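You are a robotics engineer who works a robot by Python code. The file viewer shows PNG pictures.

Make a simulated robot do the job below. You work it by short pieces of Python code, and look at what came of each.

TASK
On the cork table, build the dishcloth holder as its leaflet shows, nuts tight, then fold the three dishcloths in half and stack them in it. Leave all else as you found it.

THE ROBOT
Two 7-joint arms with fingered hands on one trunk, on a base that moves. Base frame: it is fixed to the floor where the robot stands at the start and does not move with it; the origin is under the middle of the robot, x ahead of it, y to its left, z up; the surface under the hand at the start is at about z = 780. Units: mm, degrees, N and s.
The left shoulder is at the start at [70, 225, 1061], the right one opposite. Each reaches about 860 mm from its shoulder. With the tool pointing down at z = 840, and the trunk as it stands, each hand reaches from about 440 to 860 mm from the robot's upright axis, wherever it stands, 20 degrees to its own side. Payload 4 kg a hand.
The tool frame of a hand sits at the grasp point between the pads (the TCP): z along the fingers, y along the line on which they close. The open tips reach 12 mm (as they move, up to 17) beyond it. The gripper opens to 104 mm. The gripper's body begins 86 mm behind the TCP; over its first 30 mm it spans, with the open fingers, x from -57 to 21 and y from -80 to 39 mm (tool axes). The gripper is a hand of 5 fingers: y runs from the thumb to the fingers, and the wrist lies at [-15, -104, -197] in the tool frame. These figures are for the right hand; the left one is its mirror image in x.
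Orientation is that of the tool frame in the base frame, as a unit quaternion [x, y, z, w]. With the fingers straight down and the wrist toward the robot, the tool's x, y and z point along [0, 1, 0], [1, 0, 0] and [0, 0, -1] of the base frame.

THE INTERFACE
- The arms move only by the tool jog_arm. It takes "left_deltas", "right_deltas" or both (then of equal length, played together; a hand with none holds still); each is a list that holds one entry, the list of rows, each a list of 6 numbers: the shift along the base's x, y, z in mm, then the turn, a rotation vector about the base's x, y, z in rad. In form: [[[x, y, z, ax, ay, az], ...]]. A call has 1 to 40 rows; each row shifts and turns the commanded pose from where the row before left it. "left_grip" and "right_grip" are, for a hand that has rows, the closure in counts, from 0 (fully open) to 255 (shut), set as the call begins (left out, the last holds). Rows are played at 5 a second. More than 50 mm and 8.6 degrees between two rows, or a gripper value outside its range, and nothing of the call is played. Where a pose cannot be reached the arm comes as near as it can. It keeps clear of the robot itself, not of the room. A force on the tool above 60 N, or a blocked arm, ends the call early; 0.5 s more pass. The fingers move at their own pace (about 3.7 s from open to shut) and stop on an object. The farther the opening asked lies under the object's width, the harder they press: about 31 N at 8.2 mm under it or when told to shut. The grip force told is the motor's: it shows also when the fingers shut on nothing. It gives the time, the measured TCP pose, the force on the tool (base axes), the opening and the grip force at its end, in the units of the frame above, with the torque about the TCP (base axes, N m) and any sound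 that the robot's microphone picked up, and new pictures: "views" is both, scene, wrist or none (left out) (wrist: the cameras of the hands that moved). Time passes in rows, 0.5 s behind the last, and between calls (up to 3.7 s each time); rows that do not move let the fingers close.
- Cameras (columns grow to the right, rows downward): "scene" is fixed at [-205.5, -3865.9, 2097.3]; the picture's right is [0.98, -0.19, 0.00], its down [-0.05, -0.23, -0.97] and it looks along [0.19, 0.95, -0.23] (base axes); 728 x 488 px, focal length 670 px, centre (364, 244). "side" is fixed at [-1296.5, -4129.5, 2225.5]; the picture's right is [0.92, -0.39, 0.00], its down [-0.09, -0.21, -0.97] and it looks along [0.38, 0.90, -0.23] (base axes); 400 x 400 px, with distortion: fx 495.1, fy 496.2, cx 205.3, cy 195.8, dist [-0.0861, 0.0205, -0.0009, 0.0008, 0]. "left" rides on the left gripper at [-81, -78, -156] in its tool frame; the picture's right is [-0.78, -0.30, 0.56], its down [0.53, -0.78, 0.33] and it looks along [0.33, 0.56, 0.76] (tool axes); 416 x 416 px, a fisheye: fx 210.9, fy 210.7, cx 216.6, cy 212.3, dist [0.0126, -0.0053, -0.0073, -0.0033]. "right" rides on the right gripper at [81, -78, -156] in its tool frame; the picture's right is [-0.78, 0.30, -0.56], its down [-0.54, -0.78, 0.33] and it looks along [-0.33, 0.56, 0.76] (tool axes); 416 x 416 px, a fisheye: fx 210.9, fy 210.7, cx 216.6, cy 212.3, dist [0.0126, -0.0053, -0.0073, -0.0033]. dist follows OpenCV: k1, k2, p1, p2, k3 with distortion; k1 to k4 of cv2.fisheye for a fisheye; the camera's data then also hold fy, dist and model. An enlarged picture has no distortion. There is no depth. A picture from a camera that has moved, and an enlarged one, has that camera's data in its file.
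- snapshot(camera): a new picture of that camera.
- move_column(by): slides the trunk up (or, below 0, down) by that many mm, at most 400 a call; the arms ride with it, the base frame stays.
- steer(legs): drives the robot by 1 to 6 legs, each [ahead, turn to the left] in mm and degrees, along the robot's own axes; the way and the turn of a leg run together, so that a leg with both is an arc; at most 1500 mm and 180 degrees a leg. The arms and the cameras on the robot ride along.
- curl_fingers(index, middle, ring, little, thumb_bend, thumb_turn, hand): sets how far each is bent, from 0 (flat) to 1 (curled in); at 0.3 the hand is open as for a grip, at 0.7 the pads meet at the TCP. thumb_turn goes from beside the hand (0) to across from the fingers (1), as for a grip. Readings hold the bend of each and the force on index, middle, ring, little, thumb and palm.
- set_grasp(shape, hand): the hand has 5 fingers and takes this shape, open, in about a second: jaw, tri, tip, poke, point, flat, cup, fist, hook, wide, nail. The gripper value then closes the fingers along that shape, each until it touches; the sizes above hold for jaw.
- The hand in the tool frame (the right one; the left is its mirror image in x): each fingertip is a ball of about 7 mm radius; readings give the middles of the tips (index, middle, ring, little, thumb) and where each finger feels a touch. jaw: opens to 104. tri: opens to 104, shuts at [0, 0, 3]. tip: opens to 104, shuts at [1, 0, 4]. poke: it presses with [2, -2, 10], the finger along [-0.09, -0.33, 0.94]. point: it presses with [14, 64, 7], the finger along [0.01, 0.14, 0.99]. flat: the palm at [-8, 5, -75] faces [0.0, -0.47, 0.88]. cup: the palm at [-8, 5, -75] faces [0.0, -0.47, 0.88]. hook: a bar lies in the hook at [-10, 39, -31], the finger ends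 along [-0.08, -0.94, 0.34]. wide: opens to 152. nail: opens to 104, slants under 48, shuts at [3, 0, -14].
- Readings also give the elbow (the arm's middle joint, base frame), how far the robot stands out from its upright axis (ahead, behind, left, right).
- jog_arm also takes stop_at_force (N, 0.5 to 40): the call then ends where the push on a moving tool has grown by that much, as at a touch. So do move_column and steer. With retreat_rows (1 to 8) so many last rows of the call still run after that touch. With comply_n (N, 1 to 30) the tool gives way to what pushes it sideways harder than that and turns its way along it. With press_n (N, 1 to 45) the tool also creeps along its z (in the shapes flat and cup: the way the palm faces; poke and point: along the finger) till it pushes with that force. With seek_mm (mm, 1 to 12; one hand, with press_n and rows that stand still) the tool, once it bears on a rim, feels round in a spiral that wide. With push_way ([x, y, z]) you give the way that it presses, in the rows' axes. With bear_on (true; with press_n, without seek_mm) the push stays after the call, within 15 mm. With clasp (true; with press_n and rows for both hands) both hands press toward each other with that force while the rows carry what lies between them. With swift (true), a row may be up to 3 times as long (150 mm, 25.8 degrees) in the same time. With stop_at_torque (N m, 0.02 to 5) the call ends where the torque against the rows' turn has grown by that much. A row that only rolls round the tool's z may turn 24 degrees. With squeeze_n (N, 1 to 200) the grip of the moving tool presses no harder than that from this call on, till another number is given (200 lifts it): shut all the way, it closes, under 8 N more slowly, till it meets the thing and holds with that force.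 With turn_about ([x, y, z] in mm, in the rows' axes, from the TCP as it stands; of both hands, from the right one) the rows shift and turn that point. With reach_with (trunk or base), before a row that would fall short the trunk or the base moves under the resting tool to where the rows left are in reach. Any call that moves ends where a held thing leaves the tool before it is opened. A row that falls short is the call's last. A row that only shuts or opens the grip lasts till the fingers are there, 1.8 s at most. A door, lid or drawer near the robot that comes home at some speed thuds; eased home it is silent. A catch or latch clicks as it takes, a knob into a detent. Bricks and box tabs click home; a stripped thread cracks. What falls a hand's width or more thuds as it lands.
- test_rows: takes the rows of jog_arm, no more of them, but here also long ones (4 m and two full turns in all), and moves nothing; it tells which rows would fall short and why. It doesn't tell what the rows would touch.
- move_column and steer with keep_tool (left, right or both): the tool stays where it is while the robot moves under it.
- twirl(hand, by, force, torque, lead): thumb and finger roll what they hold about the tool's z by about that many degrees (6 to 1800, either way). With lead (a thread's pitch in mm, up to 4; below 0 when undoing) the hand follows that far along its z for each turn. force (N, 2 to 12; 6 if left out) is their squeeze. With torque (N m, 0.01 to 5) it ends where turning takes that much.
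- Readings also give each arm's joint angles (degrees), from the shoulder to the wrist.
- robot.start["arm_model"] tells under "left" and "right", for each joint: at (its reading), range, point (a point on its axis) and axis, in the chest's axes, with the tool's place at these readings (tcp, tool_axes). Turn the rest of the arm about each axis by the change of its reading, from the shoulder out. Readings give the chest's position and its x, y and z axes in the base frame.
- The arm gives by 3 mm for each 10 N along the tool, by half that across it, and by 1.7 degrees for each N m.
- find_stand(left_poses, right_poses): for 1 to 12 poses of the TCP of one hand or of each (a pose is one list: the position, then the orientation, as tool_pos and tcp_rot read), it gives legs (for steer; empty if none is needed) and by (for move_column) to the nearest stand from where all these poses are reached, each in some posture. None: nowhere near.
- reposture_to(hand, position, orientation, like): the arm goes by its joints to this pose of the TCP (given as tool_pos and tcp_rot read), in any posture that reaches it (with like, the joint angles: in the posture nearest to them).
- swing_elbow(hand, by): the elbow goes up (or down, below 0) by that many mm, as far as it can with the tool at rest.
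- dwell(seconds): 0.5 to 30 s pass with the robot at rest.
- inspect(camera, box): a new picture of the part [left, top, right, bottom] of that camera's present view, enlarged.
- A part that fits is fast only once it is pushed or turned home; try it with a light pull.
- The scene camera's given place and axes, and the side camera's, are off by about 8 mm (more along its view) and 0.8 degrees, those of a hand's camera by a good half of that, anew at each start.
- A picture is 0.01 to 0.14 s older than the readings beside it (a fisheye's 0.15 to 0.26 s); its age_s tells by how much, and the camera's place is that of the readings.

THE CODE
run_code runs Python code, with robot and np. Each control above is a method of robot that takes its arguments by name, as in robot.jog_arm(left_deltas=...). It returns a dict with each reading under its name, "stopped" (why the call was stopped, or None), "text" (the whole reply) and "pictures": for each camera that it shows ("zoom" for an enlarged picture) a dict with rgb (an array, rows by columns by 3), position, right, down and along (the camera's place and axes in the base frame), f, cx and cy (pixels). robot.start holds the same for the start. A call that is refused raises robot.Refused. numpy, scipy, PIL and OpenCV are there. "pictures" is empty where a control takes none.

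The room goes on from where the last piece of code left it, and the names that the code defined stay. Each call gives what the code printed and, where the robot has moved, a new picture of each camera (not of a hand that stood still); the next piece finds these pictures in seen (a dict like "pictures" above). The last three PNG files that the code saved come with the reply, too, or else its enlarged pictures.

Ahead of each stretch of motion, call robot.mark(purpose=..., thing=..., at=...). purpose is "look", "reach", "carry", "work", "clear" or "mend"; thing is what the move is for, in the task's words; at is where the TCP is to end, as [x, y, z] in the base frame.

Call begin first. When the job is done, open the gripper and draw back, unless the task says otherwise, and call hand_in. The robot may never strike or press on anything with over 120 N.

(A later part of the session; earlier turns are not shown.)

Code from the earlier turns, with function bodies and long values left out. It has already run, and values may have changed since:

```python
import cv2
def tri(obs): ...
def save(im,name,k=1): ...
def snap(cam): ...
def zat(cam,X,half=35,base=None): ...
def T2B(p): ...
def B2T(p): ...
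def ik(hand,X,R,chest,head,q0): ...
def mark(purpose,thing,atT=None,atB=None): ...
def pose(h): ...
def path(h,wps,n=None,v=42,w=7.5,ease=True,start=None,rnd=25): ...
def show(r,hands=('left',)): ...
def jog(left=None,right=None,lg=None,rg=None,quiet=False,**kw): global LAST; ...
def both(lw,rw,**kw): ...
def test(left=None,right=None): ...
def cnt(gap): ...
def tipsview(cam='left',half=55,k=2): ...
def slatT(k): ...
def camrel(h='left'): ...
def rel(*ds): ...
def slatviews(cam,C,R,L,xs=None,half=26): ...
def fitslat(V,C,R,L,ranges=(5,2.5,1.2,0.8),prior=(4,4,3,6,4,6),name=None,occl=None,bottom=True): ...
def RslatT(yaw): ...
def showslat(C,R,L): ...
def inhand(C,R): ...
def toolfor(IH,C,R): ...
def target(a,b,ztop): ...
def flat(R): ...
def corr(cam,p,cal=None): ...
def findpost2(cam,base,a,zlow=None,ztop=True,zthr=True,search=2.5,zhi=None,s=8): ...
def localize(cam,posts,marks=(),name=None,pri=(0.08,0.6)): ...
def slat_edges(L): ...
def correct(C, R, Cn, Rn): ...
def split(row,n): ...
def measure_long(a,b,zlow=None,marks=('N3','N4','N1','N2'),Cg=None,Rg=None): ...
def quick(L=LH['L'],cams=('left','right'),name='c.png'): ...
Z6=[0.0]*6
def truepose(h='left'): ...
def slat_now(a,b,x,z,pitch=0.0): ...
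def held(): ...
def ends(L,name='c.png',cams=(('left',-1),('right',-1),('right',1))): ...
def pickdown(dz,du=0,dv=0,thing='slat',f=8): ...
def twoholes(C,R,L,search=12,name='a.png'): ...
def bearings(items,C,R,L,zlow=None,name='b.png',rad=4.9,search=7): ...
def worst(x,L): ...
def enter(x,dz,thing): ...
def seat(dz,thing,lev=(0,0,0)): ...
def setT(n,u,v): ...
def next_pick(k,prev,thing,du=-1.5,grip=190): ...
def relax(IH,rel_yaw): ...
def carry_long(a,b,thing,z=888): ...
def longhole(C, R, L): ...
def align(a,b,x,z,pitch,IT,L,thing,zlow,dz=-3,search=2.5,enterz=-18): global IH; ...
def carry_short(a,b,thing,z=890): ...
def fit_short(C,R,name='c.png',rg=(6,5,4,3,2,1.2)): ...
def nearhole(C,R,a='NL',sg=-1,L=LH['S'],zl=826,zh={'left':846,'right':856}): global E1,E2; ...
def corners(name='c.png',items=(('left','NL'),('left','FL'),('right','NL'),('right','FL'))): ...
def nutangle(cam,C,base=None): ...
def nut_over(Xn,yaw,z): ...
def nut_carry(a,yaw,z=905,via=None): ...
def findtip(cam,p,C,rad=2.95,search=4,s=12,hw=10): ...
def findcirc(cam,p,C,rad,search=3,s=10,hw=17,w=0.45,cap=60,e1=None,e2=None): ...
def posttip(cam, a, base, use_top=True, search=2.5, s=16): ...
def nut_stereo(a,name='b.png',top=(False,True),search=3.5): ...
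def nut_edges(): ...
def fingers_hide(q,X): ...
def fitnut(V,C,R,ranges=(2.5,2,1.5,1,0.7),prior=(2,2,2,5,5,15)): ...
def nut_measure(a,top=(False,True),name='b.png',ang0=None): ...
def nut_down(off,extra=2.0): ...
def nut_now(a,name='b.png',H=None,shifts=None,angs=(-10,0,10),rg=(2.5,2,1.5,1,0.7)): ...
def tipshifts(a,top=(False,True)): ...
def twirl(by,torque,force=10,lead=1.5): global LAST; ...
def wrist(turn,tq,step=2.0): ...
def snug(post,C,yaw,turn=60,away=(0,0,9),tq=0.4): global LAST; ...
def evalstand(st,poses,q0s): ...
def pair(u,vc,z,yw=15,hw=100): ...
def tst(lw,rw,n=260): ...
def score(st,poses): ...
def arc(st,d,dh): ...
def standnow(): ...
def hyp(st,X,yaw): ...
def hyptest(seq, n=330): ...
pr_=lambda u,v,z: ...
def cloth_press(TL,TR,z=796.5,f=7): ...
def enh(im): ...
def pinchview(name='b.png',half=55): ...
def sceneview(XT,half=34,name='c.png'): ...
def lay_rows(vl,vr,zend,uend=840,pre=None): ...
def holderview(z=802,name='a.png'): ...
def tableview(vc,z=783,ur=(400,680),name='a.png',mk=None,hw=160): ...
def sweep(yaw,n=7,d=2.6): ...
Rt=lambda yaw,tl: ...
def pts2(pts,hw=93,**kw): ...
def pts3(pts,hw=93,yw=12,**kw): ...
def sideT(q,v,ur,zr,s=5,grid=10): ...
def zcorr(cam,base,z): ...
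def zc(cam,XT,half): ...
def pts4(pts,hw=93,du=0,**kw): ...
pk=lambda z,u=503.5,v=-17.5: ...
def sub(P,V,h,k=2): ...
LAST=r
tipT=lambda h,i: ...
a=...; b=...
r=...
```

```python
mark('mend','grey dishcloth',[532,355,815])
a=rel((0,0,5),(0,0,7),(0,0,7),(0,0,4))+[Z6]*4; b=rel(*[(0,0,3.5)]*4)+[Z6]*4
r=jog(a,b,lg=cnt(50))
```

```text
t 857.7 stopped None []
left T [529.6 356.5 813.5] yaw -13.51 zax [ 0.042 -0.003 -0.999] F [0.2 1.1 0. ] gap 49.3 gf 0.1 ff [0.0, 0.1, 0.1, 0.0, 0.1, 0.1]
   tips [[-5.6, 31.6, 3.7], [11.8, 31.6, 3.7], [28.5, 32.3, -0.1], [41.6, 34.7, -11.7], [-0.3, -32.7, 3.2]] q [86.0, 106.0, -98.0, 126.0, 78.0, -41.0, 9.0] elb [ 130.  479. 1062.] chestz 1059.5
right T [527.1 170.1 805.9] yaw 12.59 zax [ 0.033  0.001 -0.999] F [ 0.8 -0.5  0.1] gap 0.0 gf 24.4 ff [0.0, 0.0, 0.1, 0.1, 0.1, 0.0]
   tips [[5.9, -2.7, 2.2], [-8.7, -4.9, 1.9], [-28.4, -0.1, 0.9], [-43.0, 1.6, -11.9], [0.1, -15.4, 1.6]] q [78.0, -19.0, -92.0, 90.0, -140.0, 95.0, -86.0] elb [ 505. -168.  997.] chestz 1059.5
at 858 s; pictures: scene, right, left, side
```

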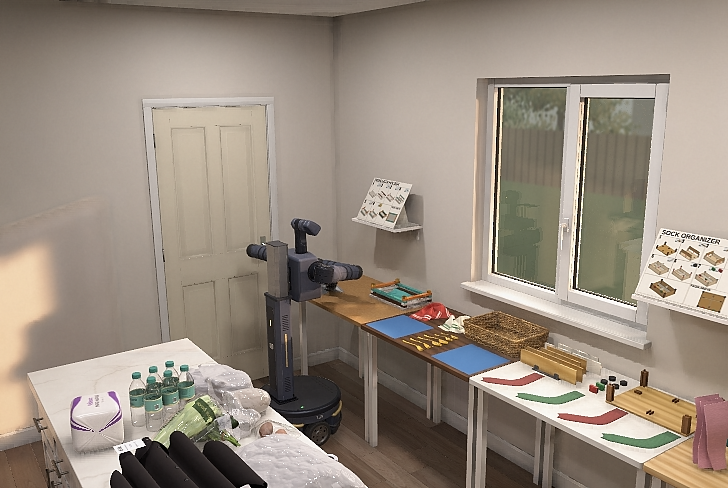

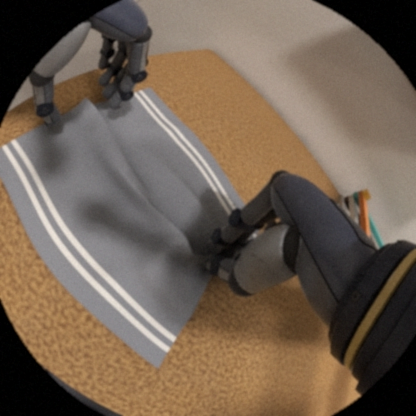

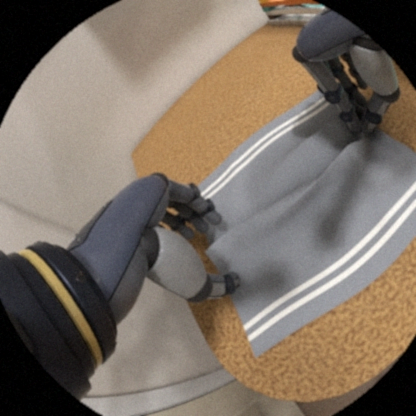

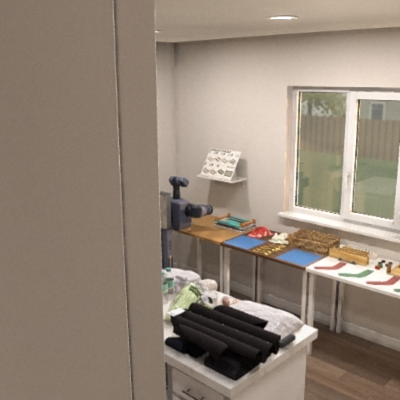

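```python
tableview(263,782,(390,670),'a.png')
pinchview('b.png',55)
```

```text
at 858 s; pictures: a.png, b.png
```

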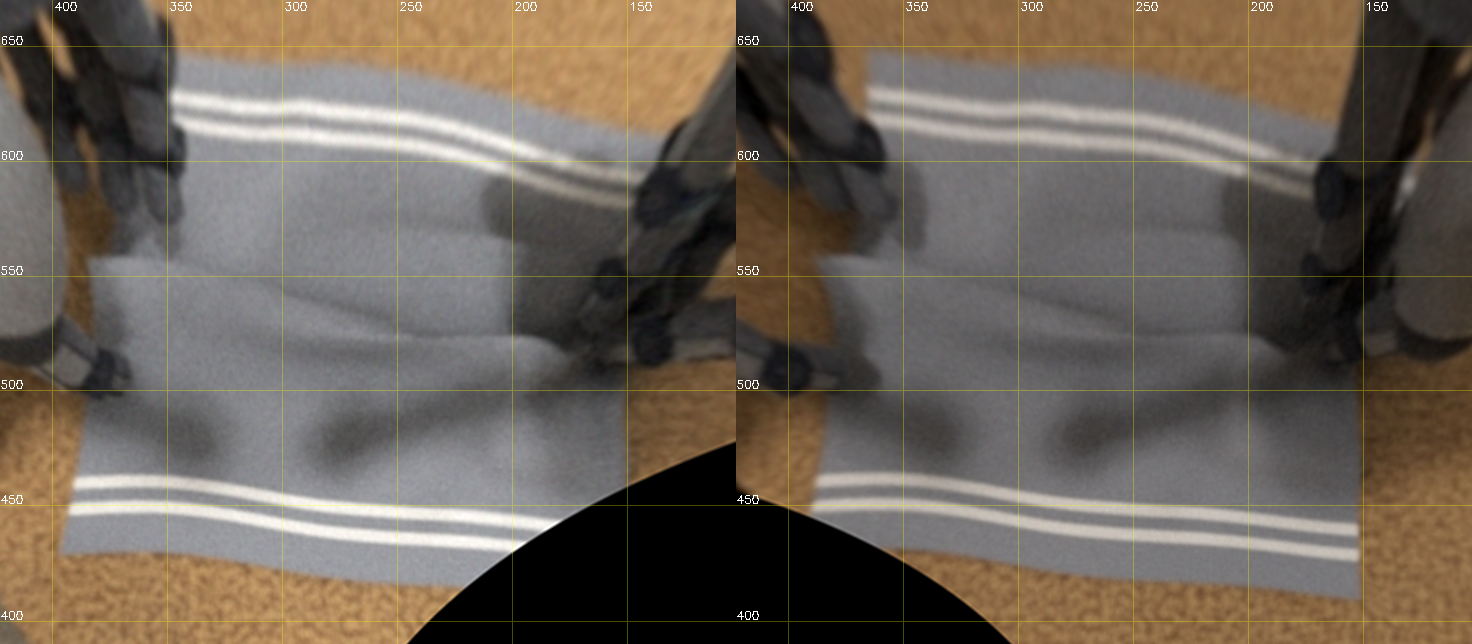

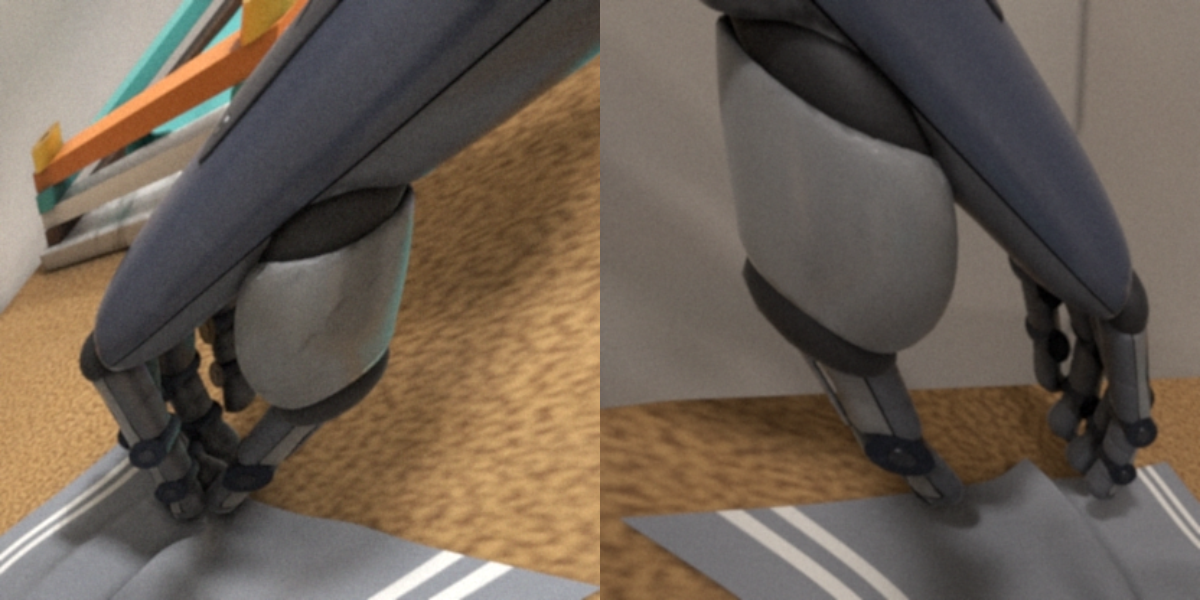

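```python
mark('mend','grey dishcloth',[536,353,793])
a=path('left',[(T2B([536,353,809]),Rt(-14,-1.4)),(T2B([536,353,797]),None)],v=7,rnd=0)
r=jog(a)
if not r['stopped']:
    r=jog([Z6]*5,press_n=8,squeeze_n=24)
    mark('work','grey dishcloth',[536,353,793])
    r=jog([Z6]*10,lg=255,press_n=8,squeeze_n=24)
```

```text
t 859.0 stopped None []
left T [536.5 352.9 797.2] yaw -13.99 zax [ 0.024 -0.004 -1.   ] F [-0.7 -0.7  1.1] gap 49.3 gf 0.0 ff [0.0, 0.0, 0.0, 0.1, 0.0, 0.0]
   tips [[-5.6, 31.6, 3.7], [11.8, 31.6, 3.7], [28.5, 32.3, -0.1], [41.6, 34.7, -11.7], [-0.3, -32.7, 3.2]] q [84.0, 104.0, -99.0, 124.0, 76.0, -40.0, 11.0] elb [ 145.  483. 1062.] chestz 1059.4
t 860.2 stopped None []
left T [537.2 352.4 792.6] yaw -13.99 zax [ 0.021 -0.001 -1.   ] F [-1.3  1.1  8.8] gap 49.8 gf 0.1 ff [0.0, 0.1, 0.1, 0.0, 0.0, 0.0]
   tips [[-5.6, 31.6, 3.7], [11.8, 31.6, 3.7], [28.5, 32.3, -0.1], [41.6, 34.7, -11.7], [-0.3, -32.7, 3.2]] q [84.0, 103.0, -100.0, 124.0, 75.0, -39.0, 11.0] elb [ 148.  482. 1062.] chestz 1059.6
t 864.4 stopped None []
left T [536.3 350.3 791.5] yaw -14.08 zax [ 0.024 -0.004 -1.   ] F [-3.3 -3.3  8.2] gap 0.0 gf 24.2 ff [0.0, 0.1, 0.1, 0.0, 0.1, 0.0]
   tips [[-4.9, -2.7, 1.4], [11.4, -2.1, 2.9], [27.4, 0.0, 0.6], [42.4, 0.9, -12.5], [0.7, -9.1, 0.2]] q [84.0, 103.0, -100.0, 124.0, 75.0, -38.0, 12.0] elb [ 147.  483. 1062.] chestz 1059.5
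at 864 s; pictures: scene, left, side
```

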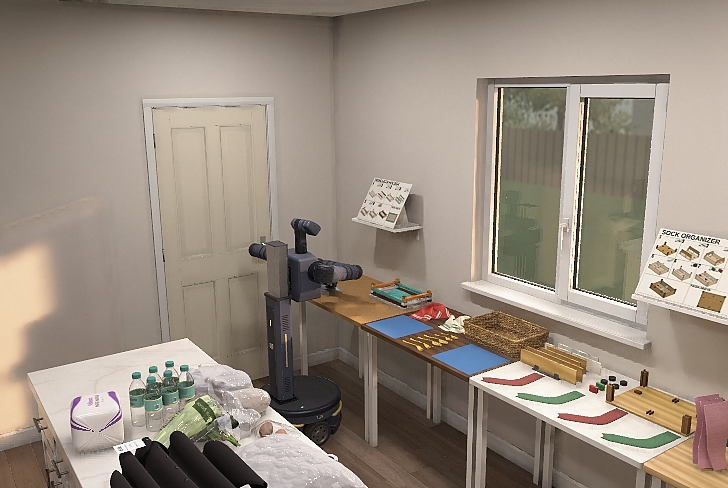

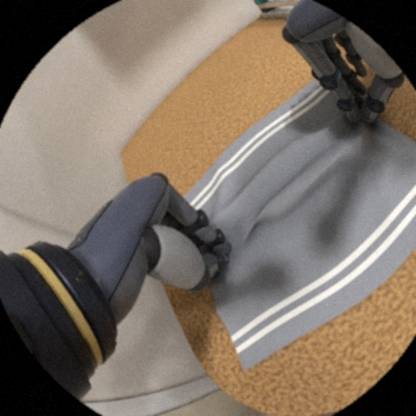

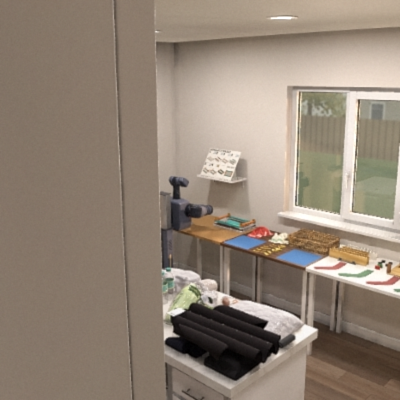

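```python
tableview(263,782,(390,670),'a.png')
pinchview('b.png',45)
```

```text
at 864 s; pictures: a.png, b.png
```

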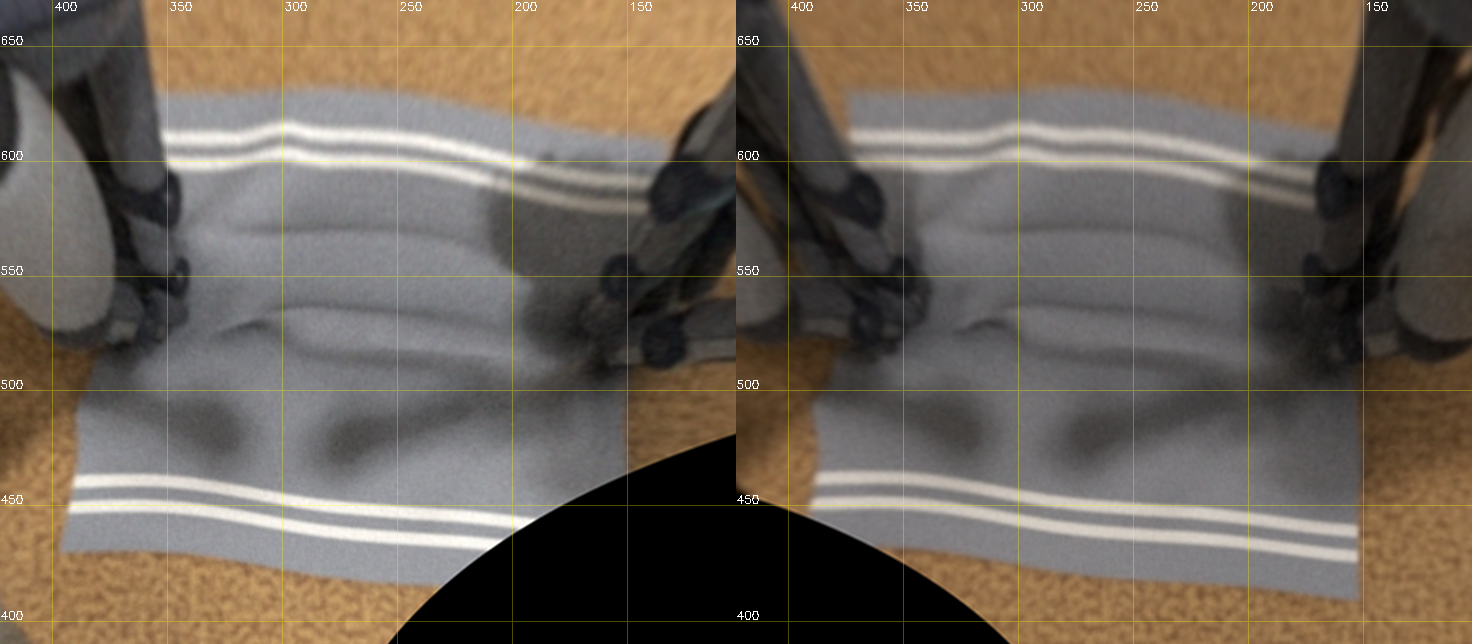

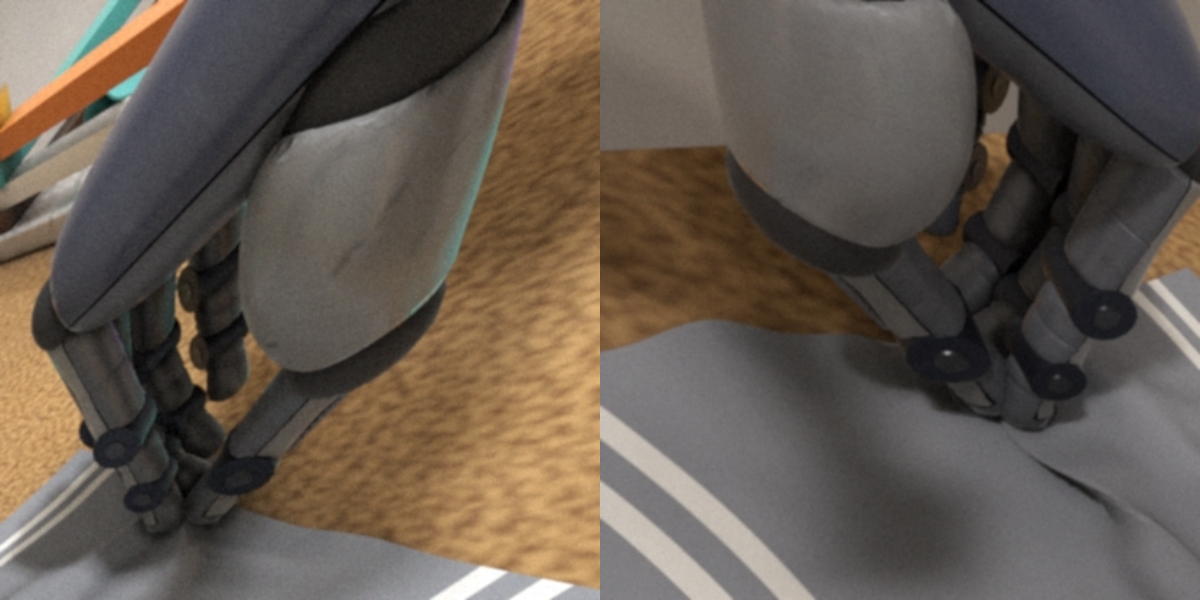

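```python
mark('mend','grey dishcloth',[536,352,807])
r=jog(rel(*[(0,0,4.5)]*4)+[Z6])
```

```text
t 865.5 stopped None []
left T [536.7 353.2 805.7] yaw -13.99 zax [ 0.022 -0.    -1.   ] F [0.  0.3 0.4] gap 0.0 gf 23.9 ff [0.0, 0.0, 0.1, 0.0, 0.1, 0.0]
   tips [[-5.8, -1.4, 2.8], [11.9, -0.8, 4.5], [27.4, 0.0, 0.6], [42.4, 0.9, -12.5], [1.1, -7.3, -0.1]] q [84.0, 104.0, -97.0, 124.0, 77.0, -41.0, 10.0] elb [ 144.  482. 1063.] chestz 1059.4
at 866 s; pictures: scene, left, side
```

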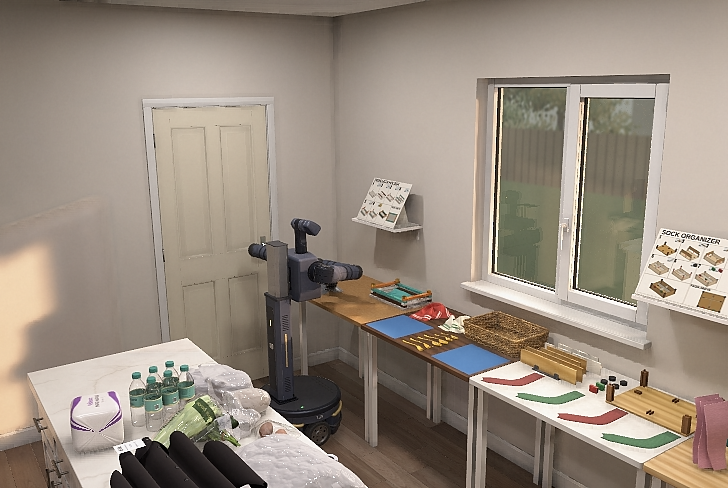

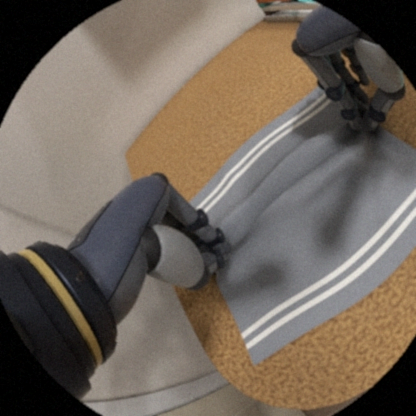

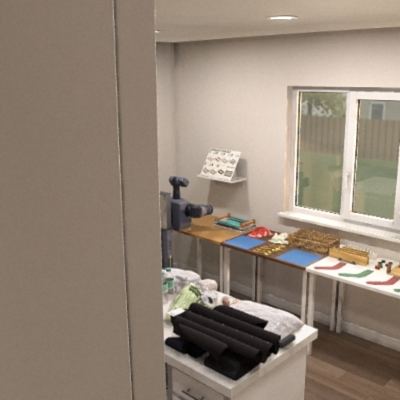

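```python
tableview(263,782,(390,670),'a.png')
pinchview('b.png',50)
```

```text
at 866 s; pictures: a.png, b.png
```

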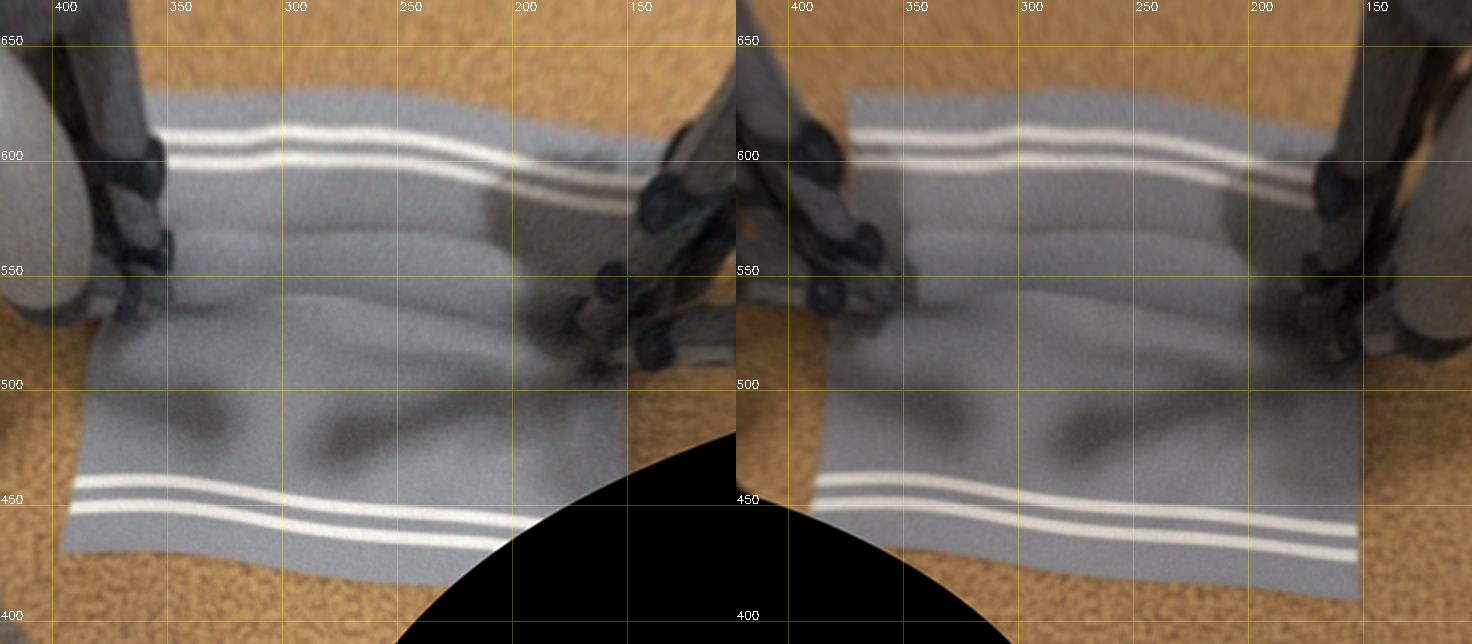

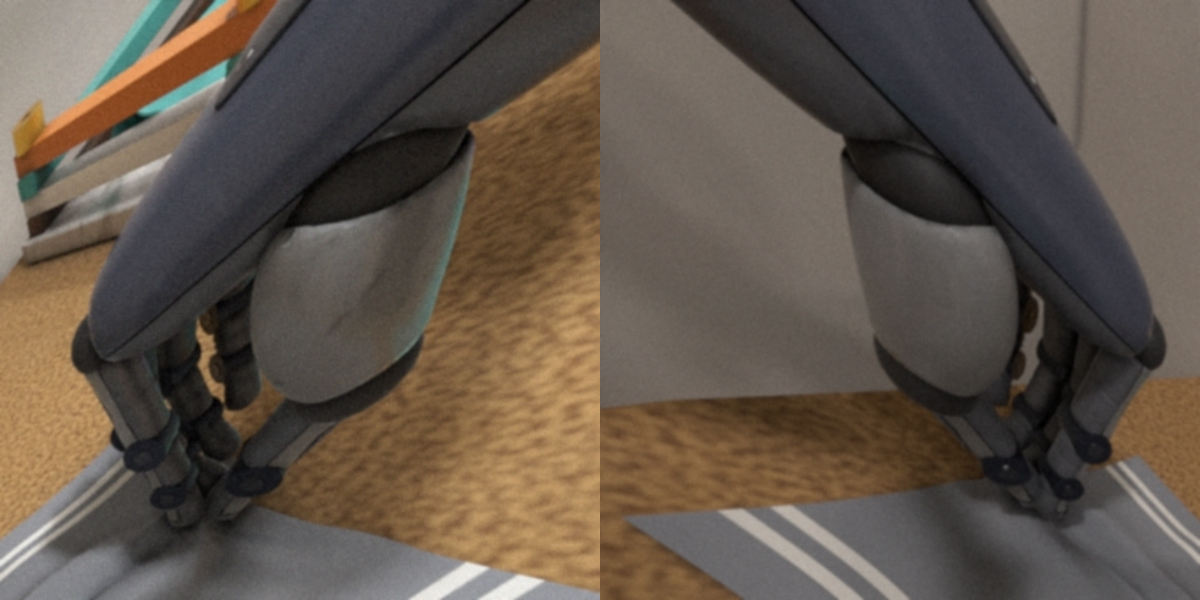

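```python
mark('carry','grey dishcloth',[534,353,842])
r=jog(rel(*[(-0.5,0,7)]*5)+[Z6],rel(*[(0.5,0,7)]*5)+[Z6])
```

```text
t 867.0 stopped None []
left T [534.  352.8 840.9] yaw -13.99 zax [ 0.023 -0.002 -1.   ] F [-0.6  1.  -0.4] gap 0.0 gf 23.8 ff [0.1, 0.0, 0.0, 0.0, 0.0, 0.0]
   tips [[-5.8, -1.4, 2.8], [11.9, -0.8, 4.5], [27.4, 0.0, 0.6], [42.4, 0.9, -12.5], [1.1, -7.3, -0.1]] q [86.0, 105.0, -92.0, 126.0, 82.0, -47.0, 8.0] elb [ 135.  480. 1063.] chestz 1059.3
right T [529.6 170.1 841.5] yaw 12.75 zax [ 0.033  0.001 -0.999] F [-0.7 -0.   0. ] gap 0.0 gf 24.1 ff [0.0, 0.0, 0.1, 0.0, 0.1, 0.0]
   tips [[5.9, -2.7, 2.2], [-8.7, -4.9, 1.9], [-28.4, -0.1, 0.9], [-43.0, 1.6, -11.9], [0.1, -15.4, 1.6]] q [85.0, -19.0, -91.0, 91.0, -134.0, 96.0, -86.0] elb [ 510. -166. 1031.] chestz 1059.3
at 867 s; pictures: scene, right, left, side
```

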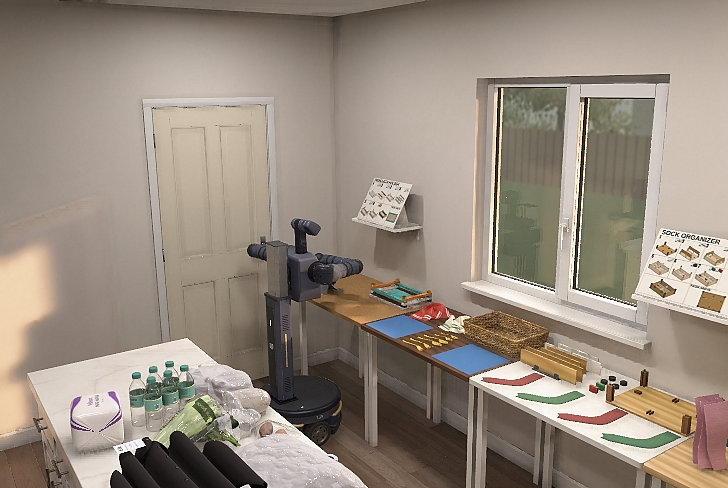

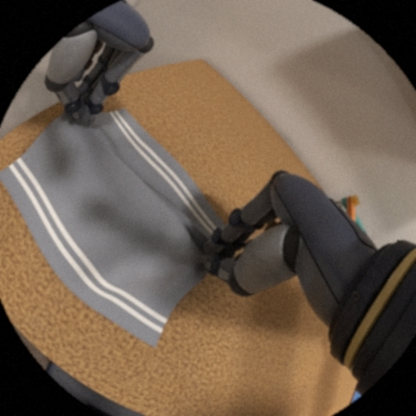

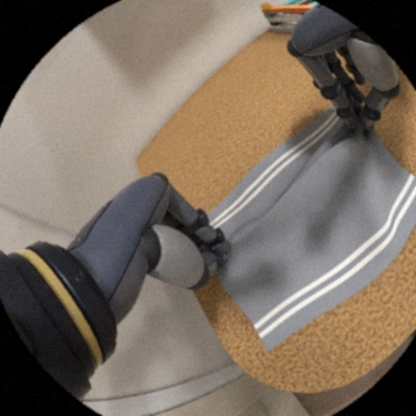

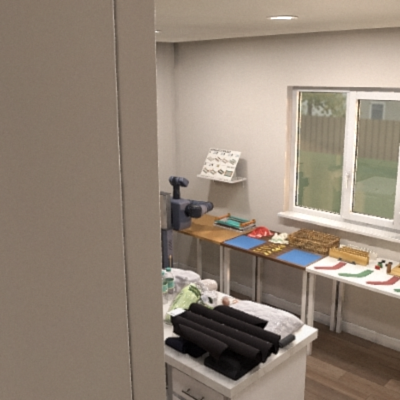

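```python
tableview(263,782,(390,670),'a.png')
pinchview('b.png',70)
```

```text
at 867 s; pictures: a.png, b.png
```

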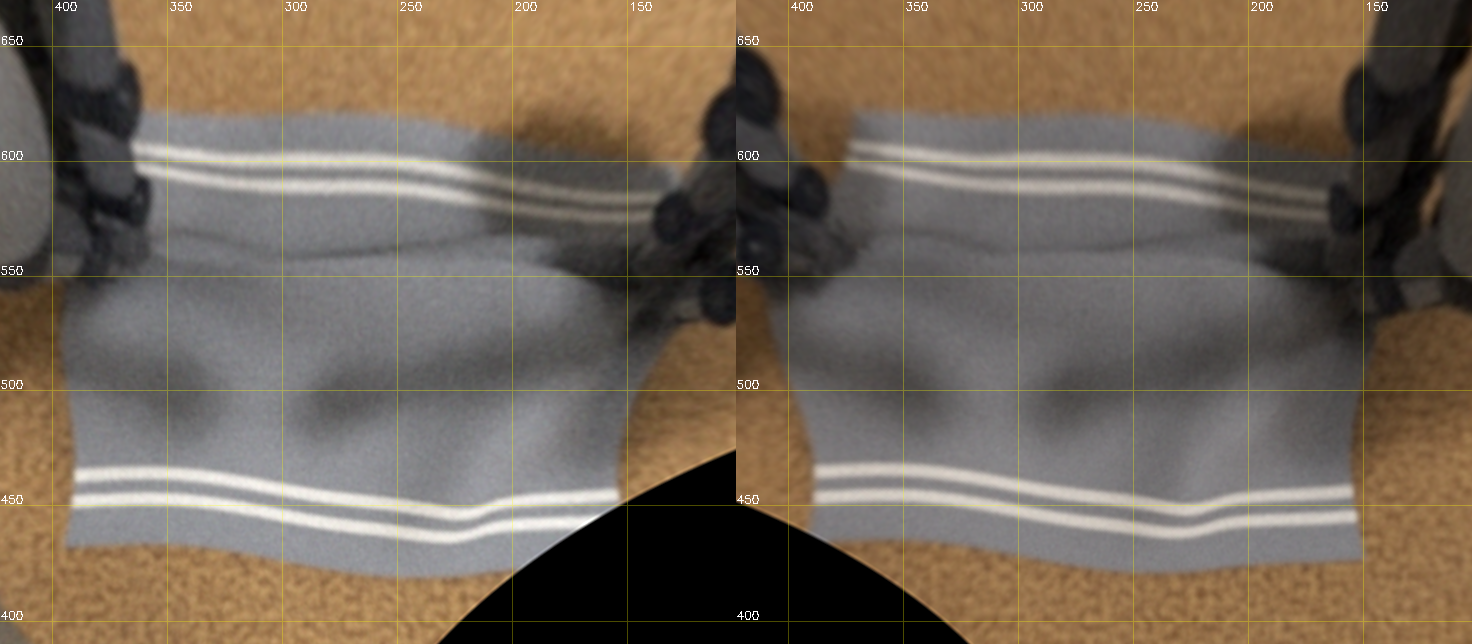

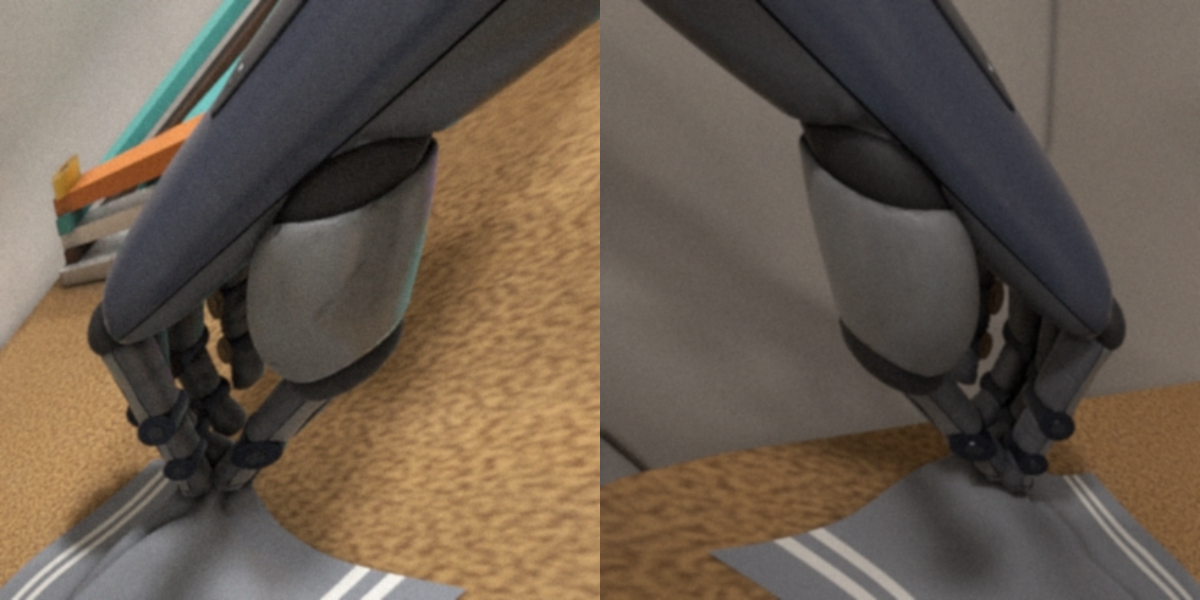

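```python
mark('carry','grey dishcloth',[640,-120,990])
lw=[(T2B([u,vc+91.5,z]),None) for u,vc,z in [(534,261,900),(560,235,960),(625,60,985),(635,-150,990),(640,-225,992)]]
rw=[(T2B([u+3,vc-91.5,z]),None) for u,vc,z in [(532,261,900),(560,235,960),(625,60,985),(635,-150,990),(640,-225,992)]]
a,b=both(lw,rw,v=24,rnd=25); print(len(a)); t=test(a,b)
if t['text'].startswith('every'): r=jog(a+[Z6]*3,b+[Z6]*3)
```

```text
28
every row is in reach
left fingertips at the last pose, as now bent (base frame): [[641.0, 121.0, 989.0], [638.0, 139.0, 988.0], [637.0, 155.0, 992.0], [635.0, 170.0, 1004.0], [634.0, 127.0, 992.0]]
right fingertips at the last pose, as now bent (base frame): [[710.0, -38.0, 989.0], [717.0, -52.0, 989.0], [732.0, -64.0, 991.0], [741.0, -75.0, 1004.0], [703.0, -50.0, 990.0]]
t 873.4 stopped None []
left T [ 640.  -133.8  992.4] yaw -13.99 zax [ 0.021 -0.003 -1.   ] F [-0.1  0.5 -0.1] gap 0.0 gf 24.1 ff [0.1, 0.0, 0.0, 0.0, 0.0, 0.0]
   tips [[-5.8, -1.4, 2.8], [11.9, -0.8, 4.5], [27.4, 0.0, 0.6], [42.4, 0.9, -12.5], [1.1, -7.3, -0.1]] q [103.0, 13.0, -82.0, 101.0, 68.0, -88.0, 74.0] elb [ 520.  213. 1138.] chestz 1059.5
right T [ 642.9 -317.7  991.6] yaw 12.59 zax [ 0.03   0.002 -1.   ] F [ 0.   0.  -0.2] gap 0.0 gf 24.7 ff [0.0, 0.0, 0.0, 0.1, 0.0, 0.0]
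   tips [[5.9, -2.7, 2.2], [-8.7, -4.9, 1.9], [-28.4, -0.1, 0.9], [-43.0, 1.6, -11.9], [0.1, -15.4, 1.6]] q [100.0, 66.0, -77.0, 119.0, -101.0, 78.0, -139.0] elb [ 354. -587. 1090.] chestz 1059.5
at 873 s; pictures: scene, right, left, side
```

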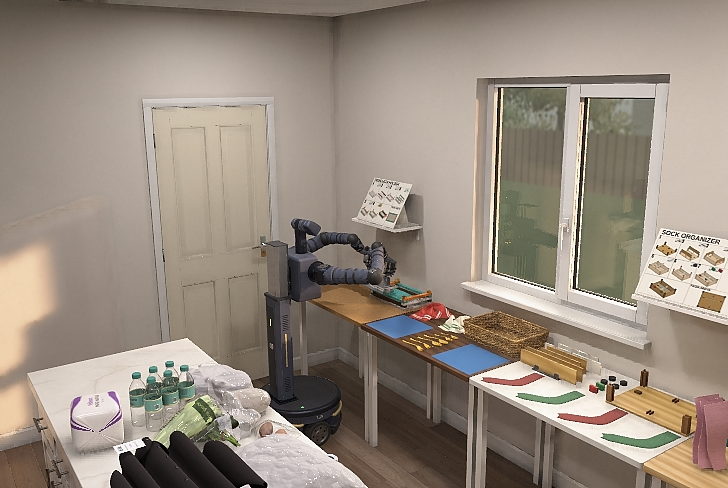

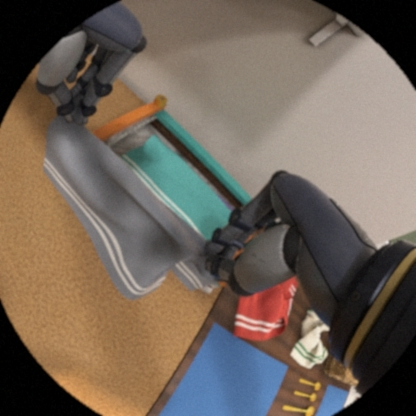

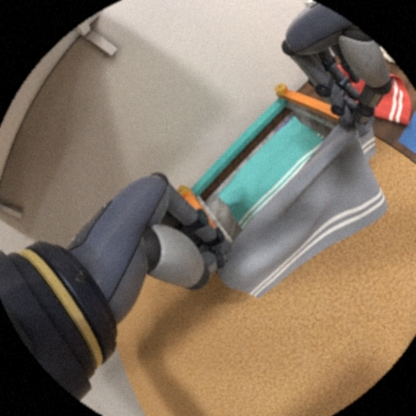

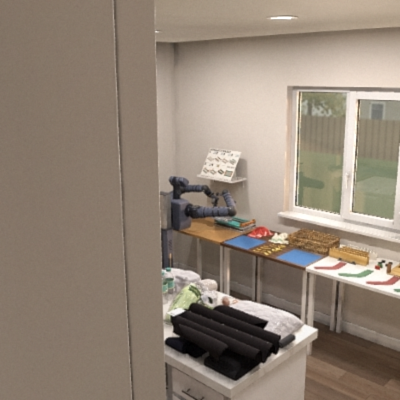

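```python
PLp=B2T(pose('left')[0]+pose('left')[1]@[0,-4,3]); PRp=B2T(pose('right')[0]+pose('right')[1]@[0,-9,3]); print(PLp,PRp)
cL=PLp+[0,20,-110]; cR=PRp+[0,-20,-110]
qs=zc('scene',(cL+cR)/2+[0,0,25],20); qlL=zc('left',cL,45); qrL=zc('right',cL,36); qlR=zc('left',cR,36); qrR=zc('right',cR,45)
save(qs['rgb'],'a.png'); save(np.hstack([qlL['rgb'],qrL['rgb']]),'b.png'); save(np.hstack([qlR['rgb'],qrR['rgb']]),'c.png')
```

```text
[ 636.17960555 -132.84402904  989.31473775] [ 634.16246245 -319.69794442  988.33513175]
at 874 s; pictures: a.png, b.png, c.png
```

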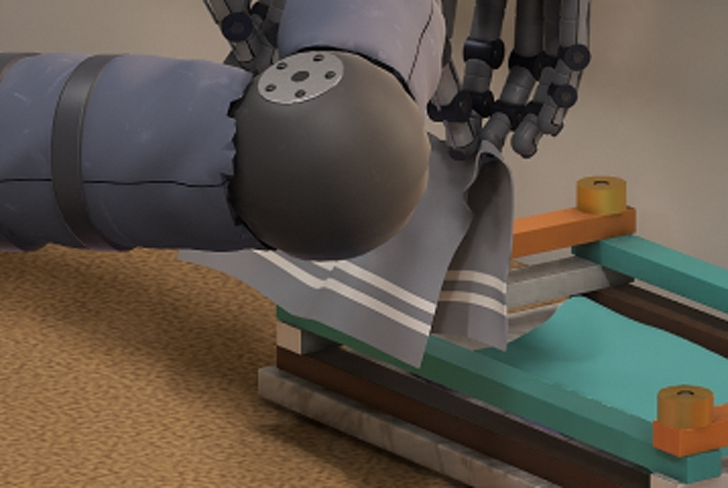

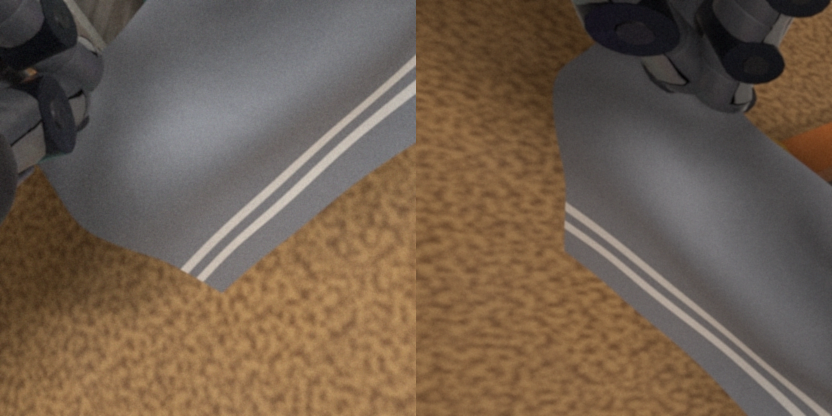

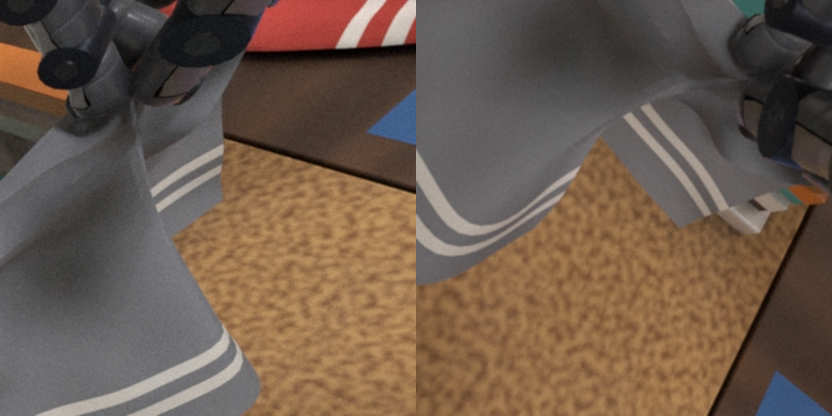

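```python
C={'nearL':[(qs,(178,259)),(qlL,(224,292)),(qrL,(565-416,251))],'farR':[(qs,(506,350)),(qlR,(221,201)),(qrR,(681-416,228))],'nearR':[(qs,(421,367)),(qrR,(550-416,214))]}
for k,o in C.items():
    X,e=tri(o); X=B2T(X); P=PLp if k[-1]=='L' else PRp
    print(k,X.round(),(X-P).round(),np.linalg.norm(X-P).round(),e)
pd=snap('side'); z2=zat('side',T2B((cL+cR)/2+[0,0,25]),17,pd)
pl=snap('left'); pr=snap('right')
save(np.hstack([cv2.resize(pl['rgb'],(700,700)),cv2.resize(pr['rgb'],(700,700))]),'a.png'); save(cv2.resize(z2['rgb'],(700,700)),'b.png')
```

```text
nearL [ 606. -100.  877.] [ -30.   33. -112.] 121.0 [array([0.5, 0. ]), array([-1.5, -1.5]), array([-2.6,  1.1])]
farR [ 627. -356.  888.] [  -7.  -36. -101.] 107.0 [array([-0.8,  0.4]), array([-2. , -1.1]), array([-0.3,  1.4])]
nearR [ 606. -319.  874.] [ -28.    1. -114.] 117.0 [array([ 5.7, -2.1]), array([-9.5,  4.4])]
at 874 s; pictures: a.png, b.png
```

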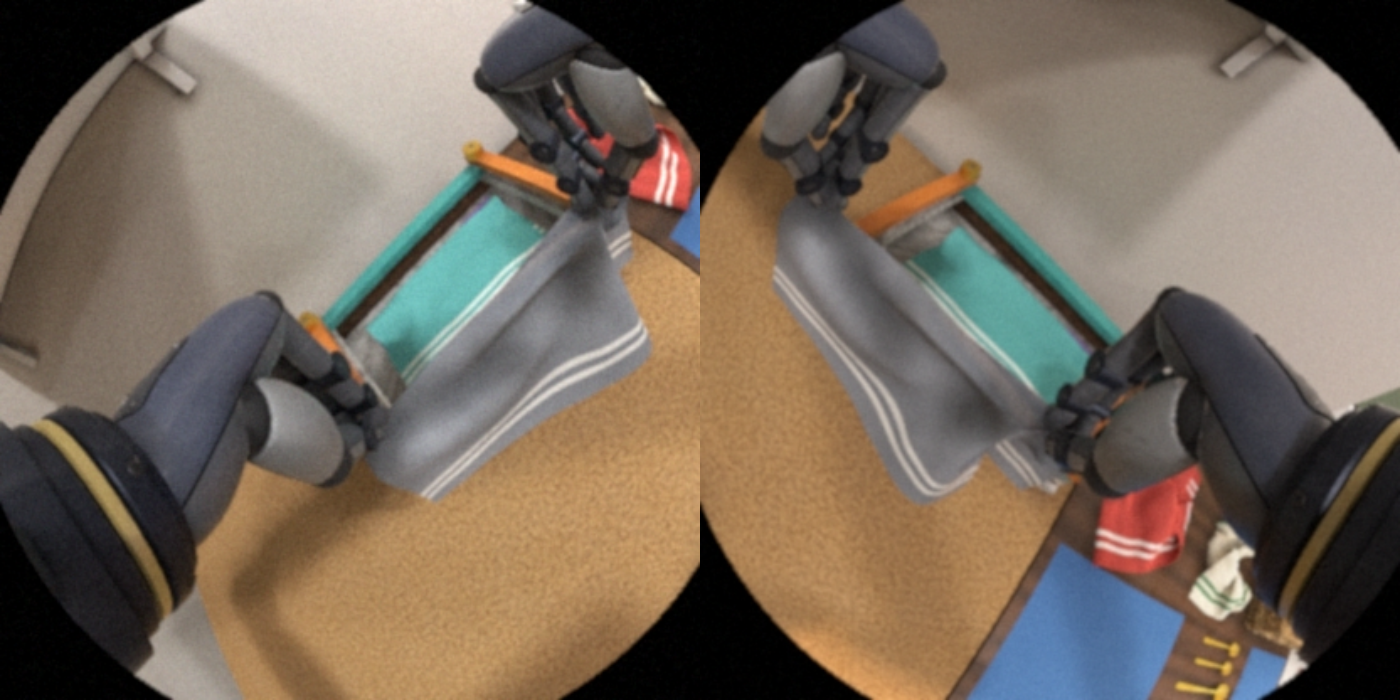

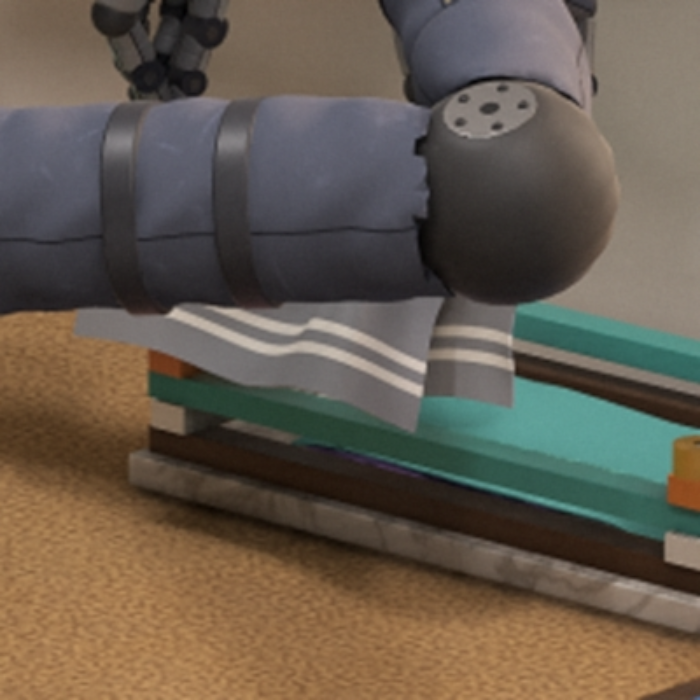

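```python
def pts5(pts,hw=94,du=3,yl=-14,yr=12.6,**kw):
    lw=[(T2B([u,vc+hw,z]),Rt(yl,t)) for u,vc,z,t in pts]; rw=[(T2B([u+du,vc-hw,z]),Rt(yr,t)) for u,vc,z,t in pts]
    return both(lw,rw,**kw)
Q1=[(700,-249,998,-6),(820,-249,995,-25),(915,-249,985,-42)]
Q2=[(926,-249,945,-44),(880,-249,915,-36),(820,-249,885,-20),(775,-249,858,-6),(752,-249,838,0)]
a,b=pts5(Q1+Q2,v=30,rnd=15); print(len(a)); t=test(a,b)
a,b=pts5(Q1+Q2[:1],v=30,rnd=15); t=test(a,b)
ch=np.array(LAST['chest position'])
for h,X,R in (('left',[926,-155,945],Rt(-14,-44)),('right',[929,-343,945],Rt(12.6,-44))):
    q,e,m,el=ik(h,T2B(X),R,ch,standnow()[2]+23,np.array(LAST[h+'_joint angles'])); print(h,q.round(),round(e,1),round(m),B2T(el).round(), 'wrist',B2T(T2B(X)+R@[15 if h=='left' else -15,-104,-197]).round(),'cam',B2T(T2B(X)+R@[-81 if h=='left' else 81,-78,-156]).round())
    print([B2T(T2B(X)+R@np.array(p)).round() for p in ([0,20,-8],[0,38,-30],[(45 if h=='left' else -45),36,-38],[0,45,-65],[0,-68,-100])])
```

```text
20
every row is in reach
left fingertips at the last pose, as now bent (base frame): [[752.0, 146.0, 835.0], [750.0, 163.0, 834.0], [748.0, 179.0, 838.0], [747.0, 194.0, 850.0], [745.0, 152.0, 838.0]]
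right fingertips at the last pose, as now bent (base frame): [[823.0, -17.0, 836.0], [831.0, -32.0, 836.0], [845.0, -43.0, 837.0], [855.0, -55.0, 850.0], [816.0, -30.0, 837.0]]
every row is in reach
left fingertips at the last pose, as now bent (base frame): [[915.0, 215.0, 941.0], [912.0, 232.0, 943.0], [907.0, 247.0, 950.0], [896.0, 258.0, 961.0], [907.0, 220.0, 940.0]]
right fingertips at the last pose, as now bent (base frame): [[986.0, 52.0, 941.0], [993.0, 37.0, 942.0], [1004.0, 24.0, 949.0], [1005.0, 9.0, 961.0], [981.0, 40.0, 934.0]]
left [ 79.  -1. -77.  56.   1. -49.  66.] 0.0 22 [ 529.  130. 1001.] wrist [ 719. -115. 1019.] cam [ 749. -215.  991.]
[array([ 934., -160.,  964.]), array([ 932., -164.,  992.]), array([ 933., -120., 1004.]), array([ 912., -166., 1022.]), array([ 809., -139.,  971.])]
right [  71.   45.  -67.   77. -158.   27. -135.] 0.0 6 [ 442. -513.  988.] wrist [ 721. -380. 1018.] cam [ 753. -281.  992.]
[array([ 937., -339.,  964.]), array([ 935., -335.,  992.]), array([ 935., -379., 1004.]), array([ 915., -333., 1022.]), array([ 812., -358.,  971.])]
at 874 s; pictures: scene, side
```

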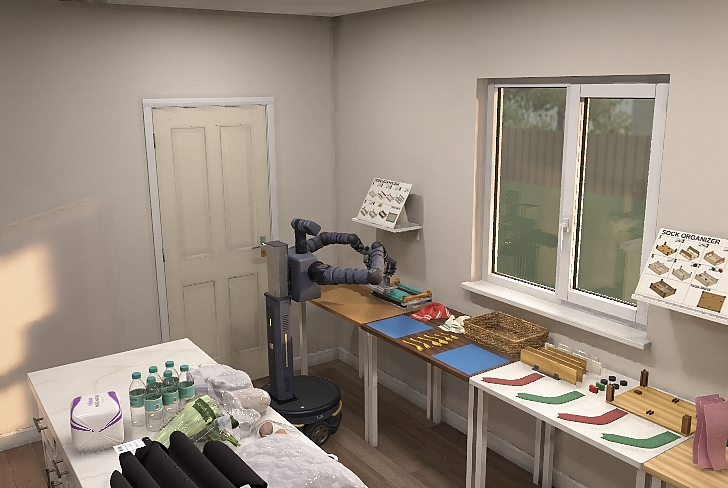

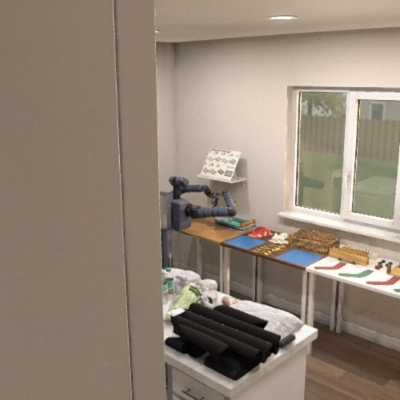

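```python
mark('carry','grey dishcloth',[915,-155,985])
a,b=pts5(Q1,v=22,w=5,rnd=15); print(len(a)); t=test(a,b)
if t['text'].startswith('every'): r=jog(a+[Z6]*3,b+[Z6]*3)
```

```text
15
every row is in reach
left fingertips at the last pose, as now bent (base frame): [[905.0, 211.0, 981.0], [902.0, 228.0, 983.0], [897.0, 243.0, 989.0], [887.0, 254.0, 1001.0], [897.0, 216.0, 980.0]]
right fingertips at the last pose, as now bent (base frame): [[975.0, 47.0, 981.0], [982.0, 33.0, 982.0], [994.0, 20.0, 988.0], [995.0, 5.0, 1001.0], [970.0, 36.0, 974.0]]
t 877.6 stopped None []
left T [ 914.8 -154.6  984.7] yaw -18.74 zax [ 0.672  0.003 -0.741] F [-0.4 -0.6  0.9] gap 0.0 gf 24.2 ff [0.0, 0.0, 0.1, 0.1, 0.0, 0.0]
   tips [[-5.8, -1.4, 2.8], [11.9, -0.8, 4.5], [27.4, 0.0, 0.6], [42.4, 0.9, -12.5], [1.1, -7.3, -0.1]] q [94.0, 0.0, -96.0, 60.0, 19.0, -51.0, 75.0] elb [ 534.  140. 1082.] chestz 1060.4
right T [ 918.  -342.4  984.9] yaw 16.8 zax [ 0.667  0.002 -0.745] F [-0.   0.4  0.8] gap 0.0 gf 24.2 ff [0.0, 0.0, 0.0, 0.0, 0.0, 0.1]
   tips [[5.9, -2.7, 2.2], [-9.7, -4.3, 1.5], [-28.4, -0.1, 0.9], [-43.0, 1.6, -11.9], [0.3, -14.9, 1.1]] q [82.0, 48.0, -76.0, 80.0, -149.0, 30.0, -136.0] elb [ 440. -525. 1031.] chestz 1060.4
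at 878 s; pictures: scene, right, left, side
```

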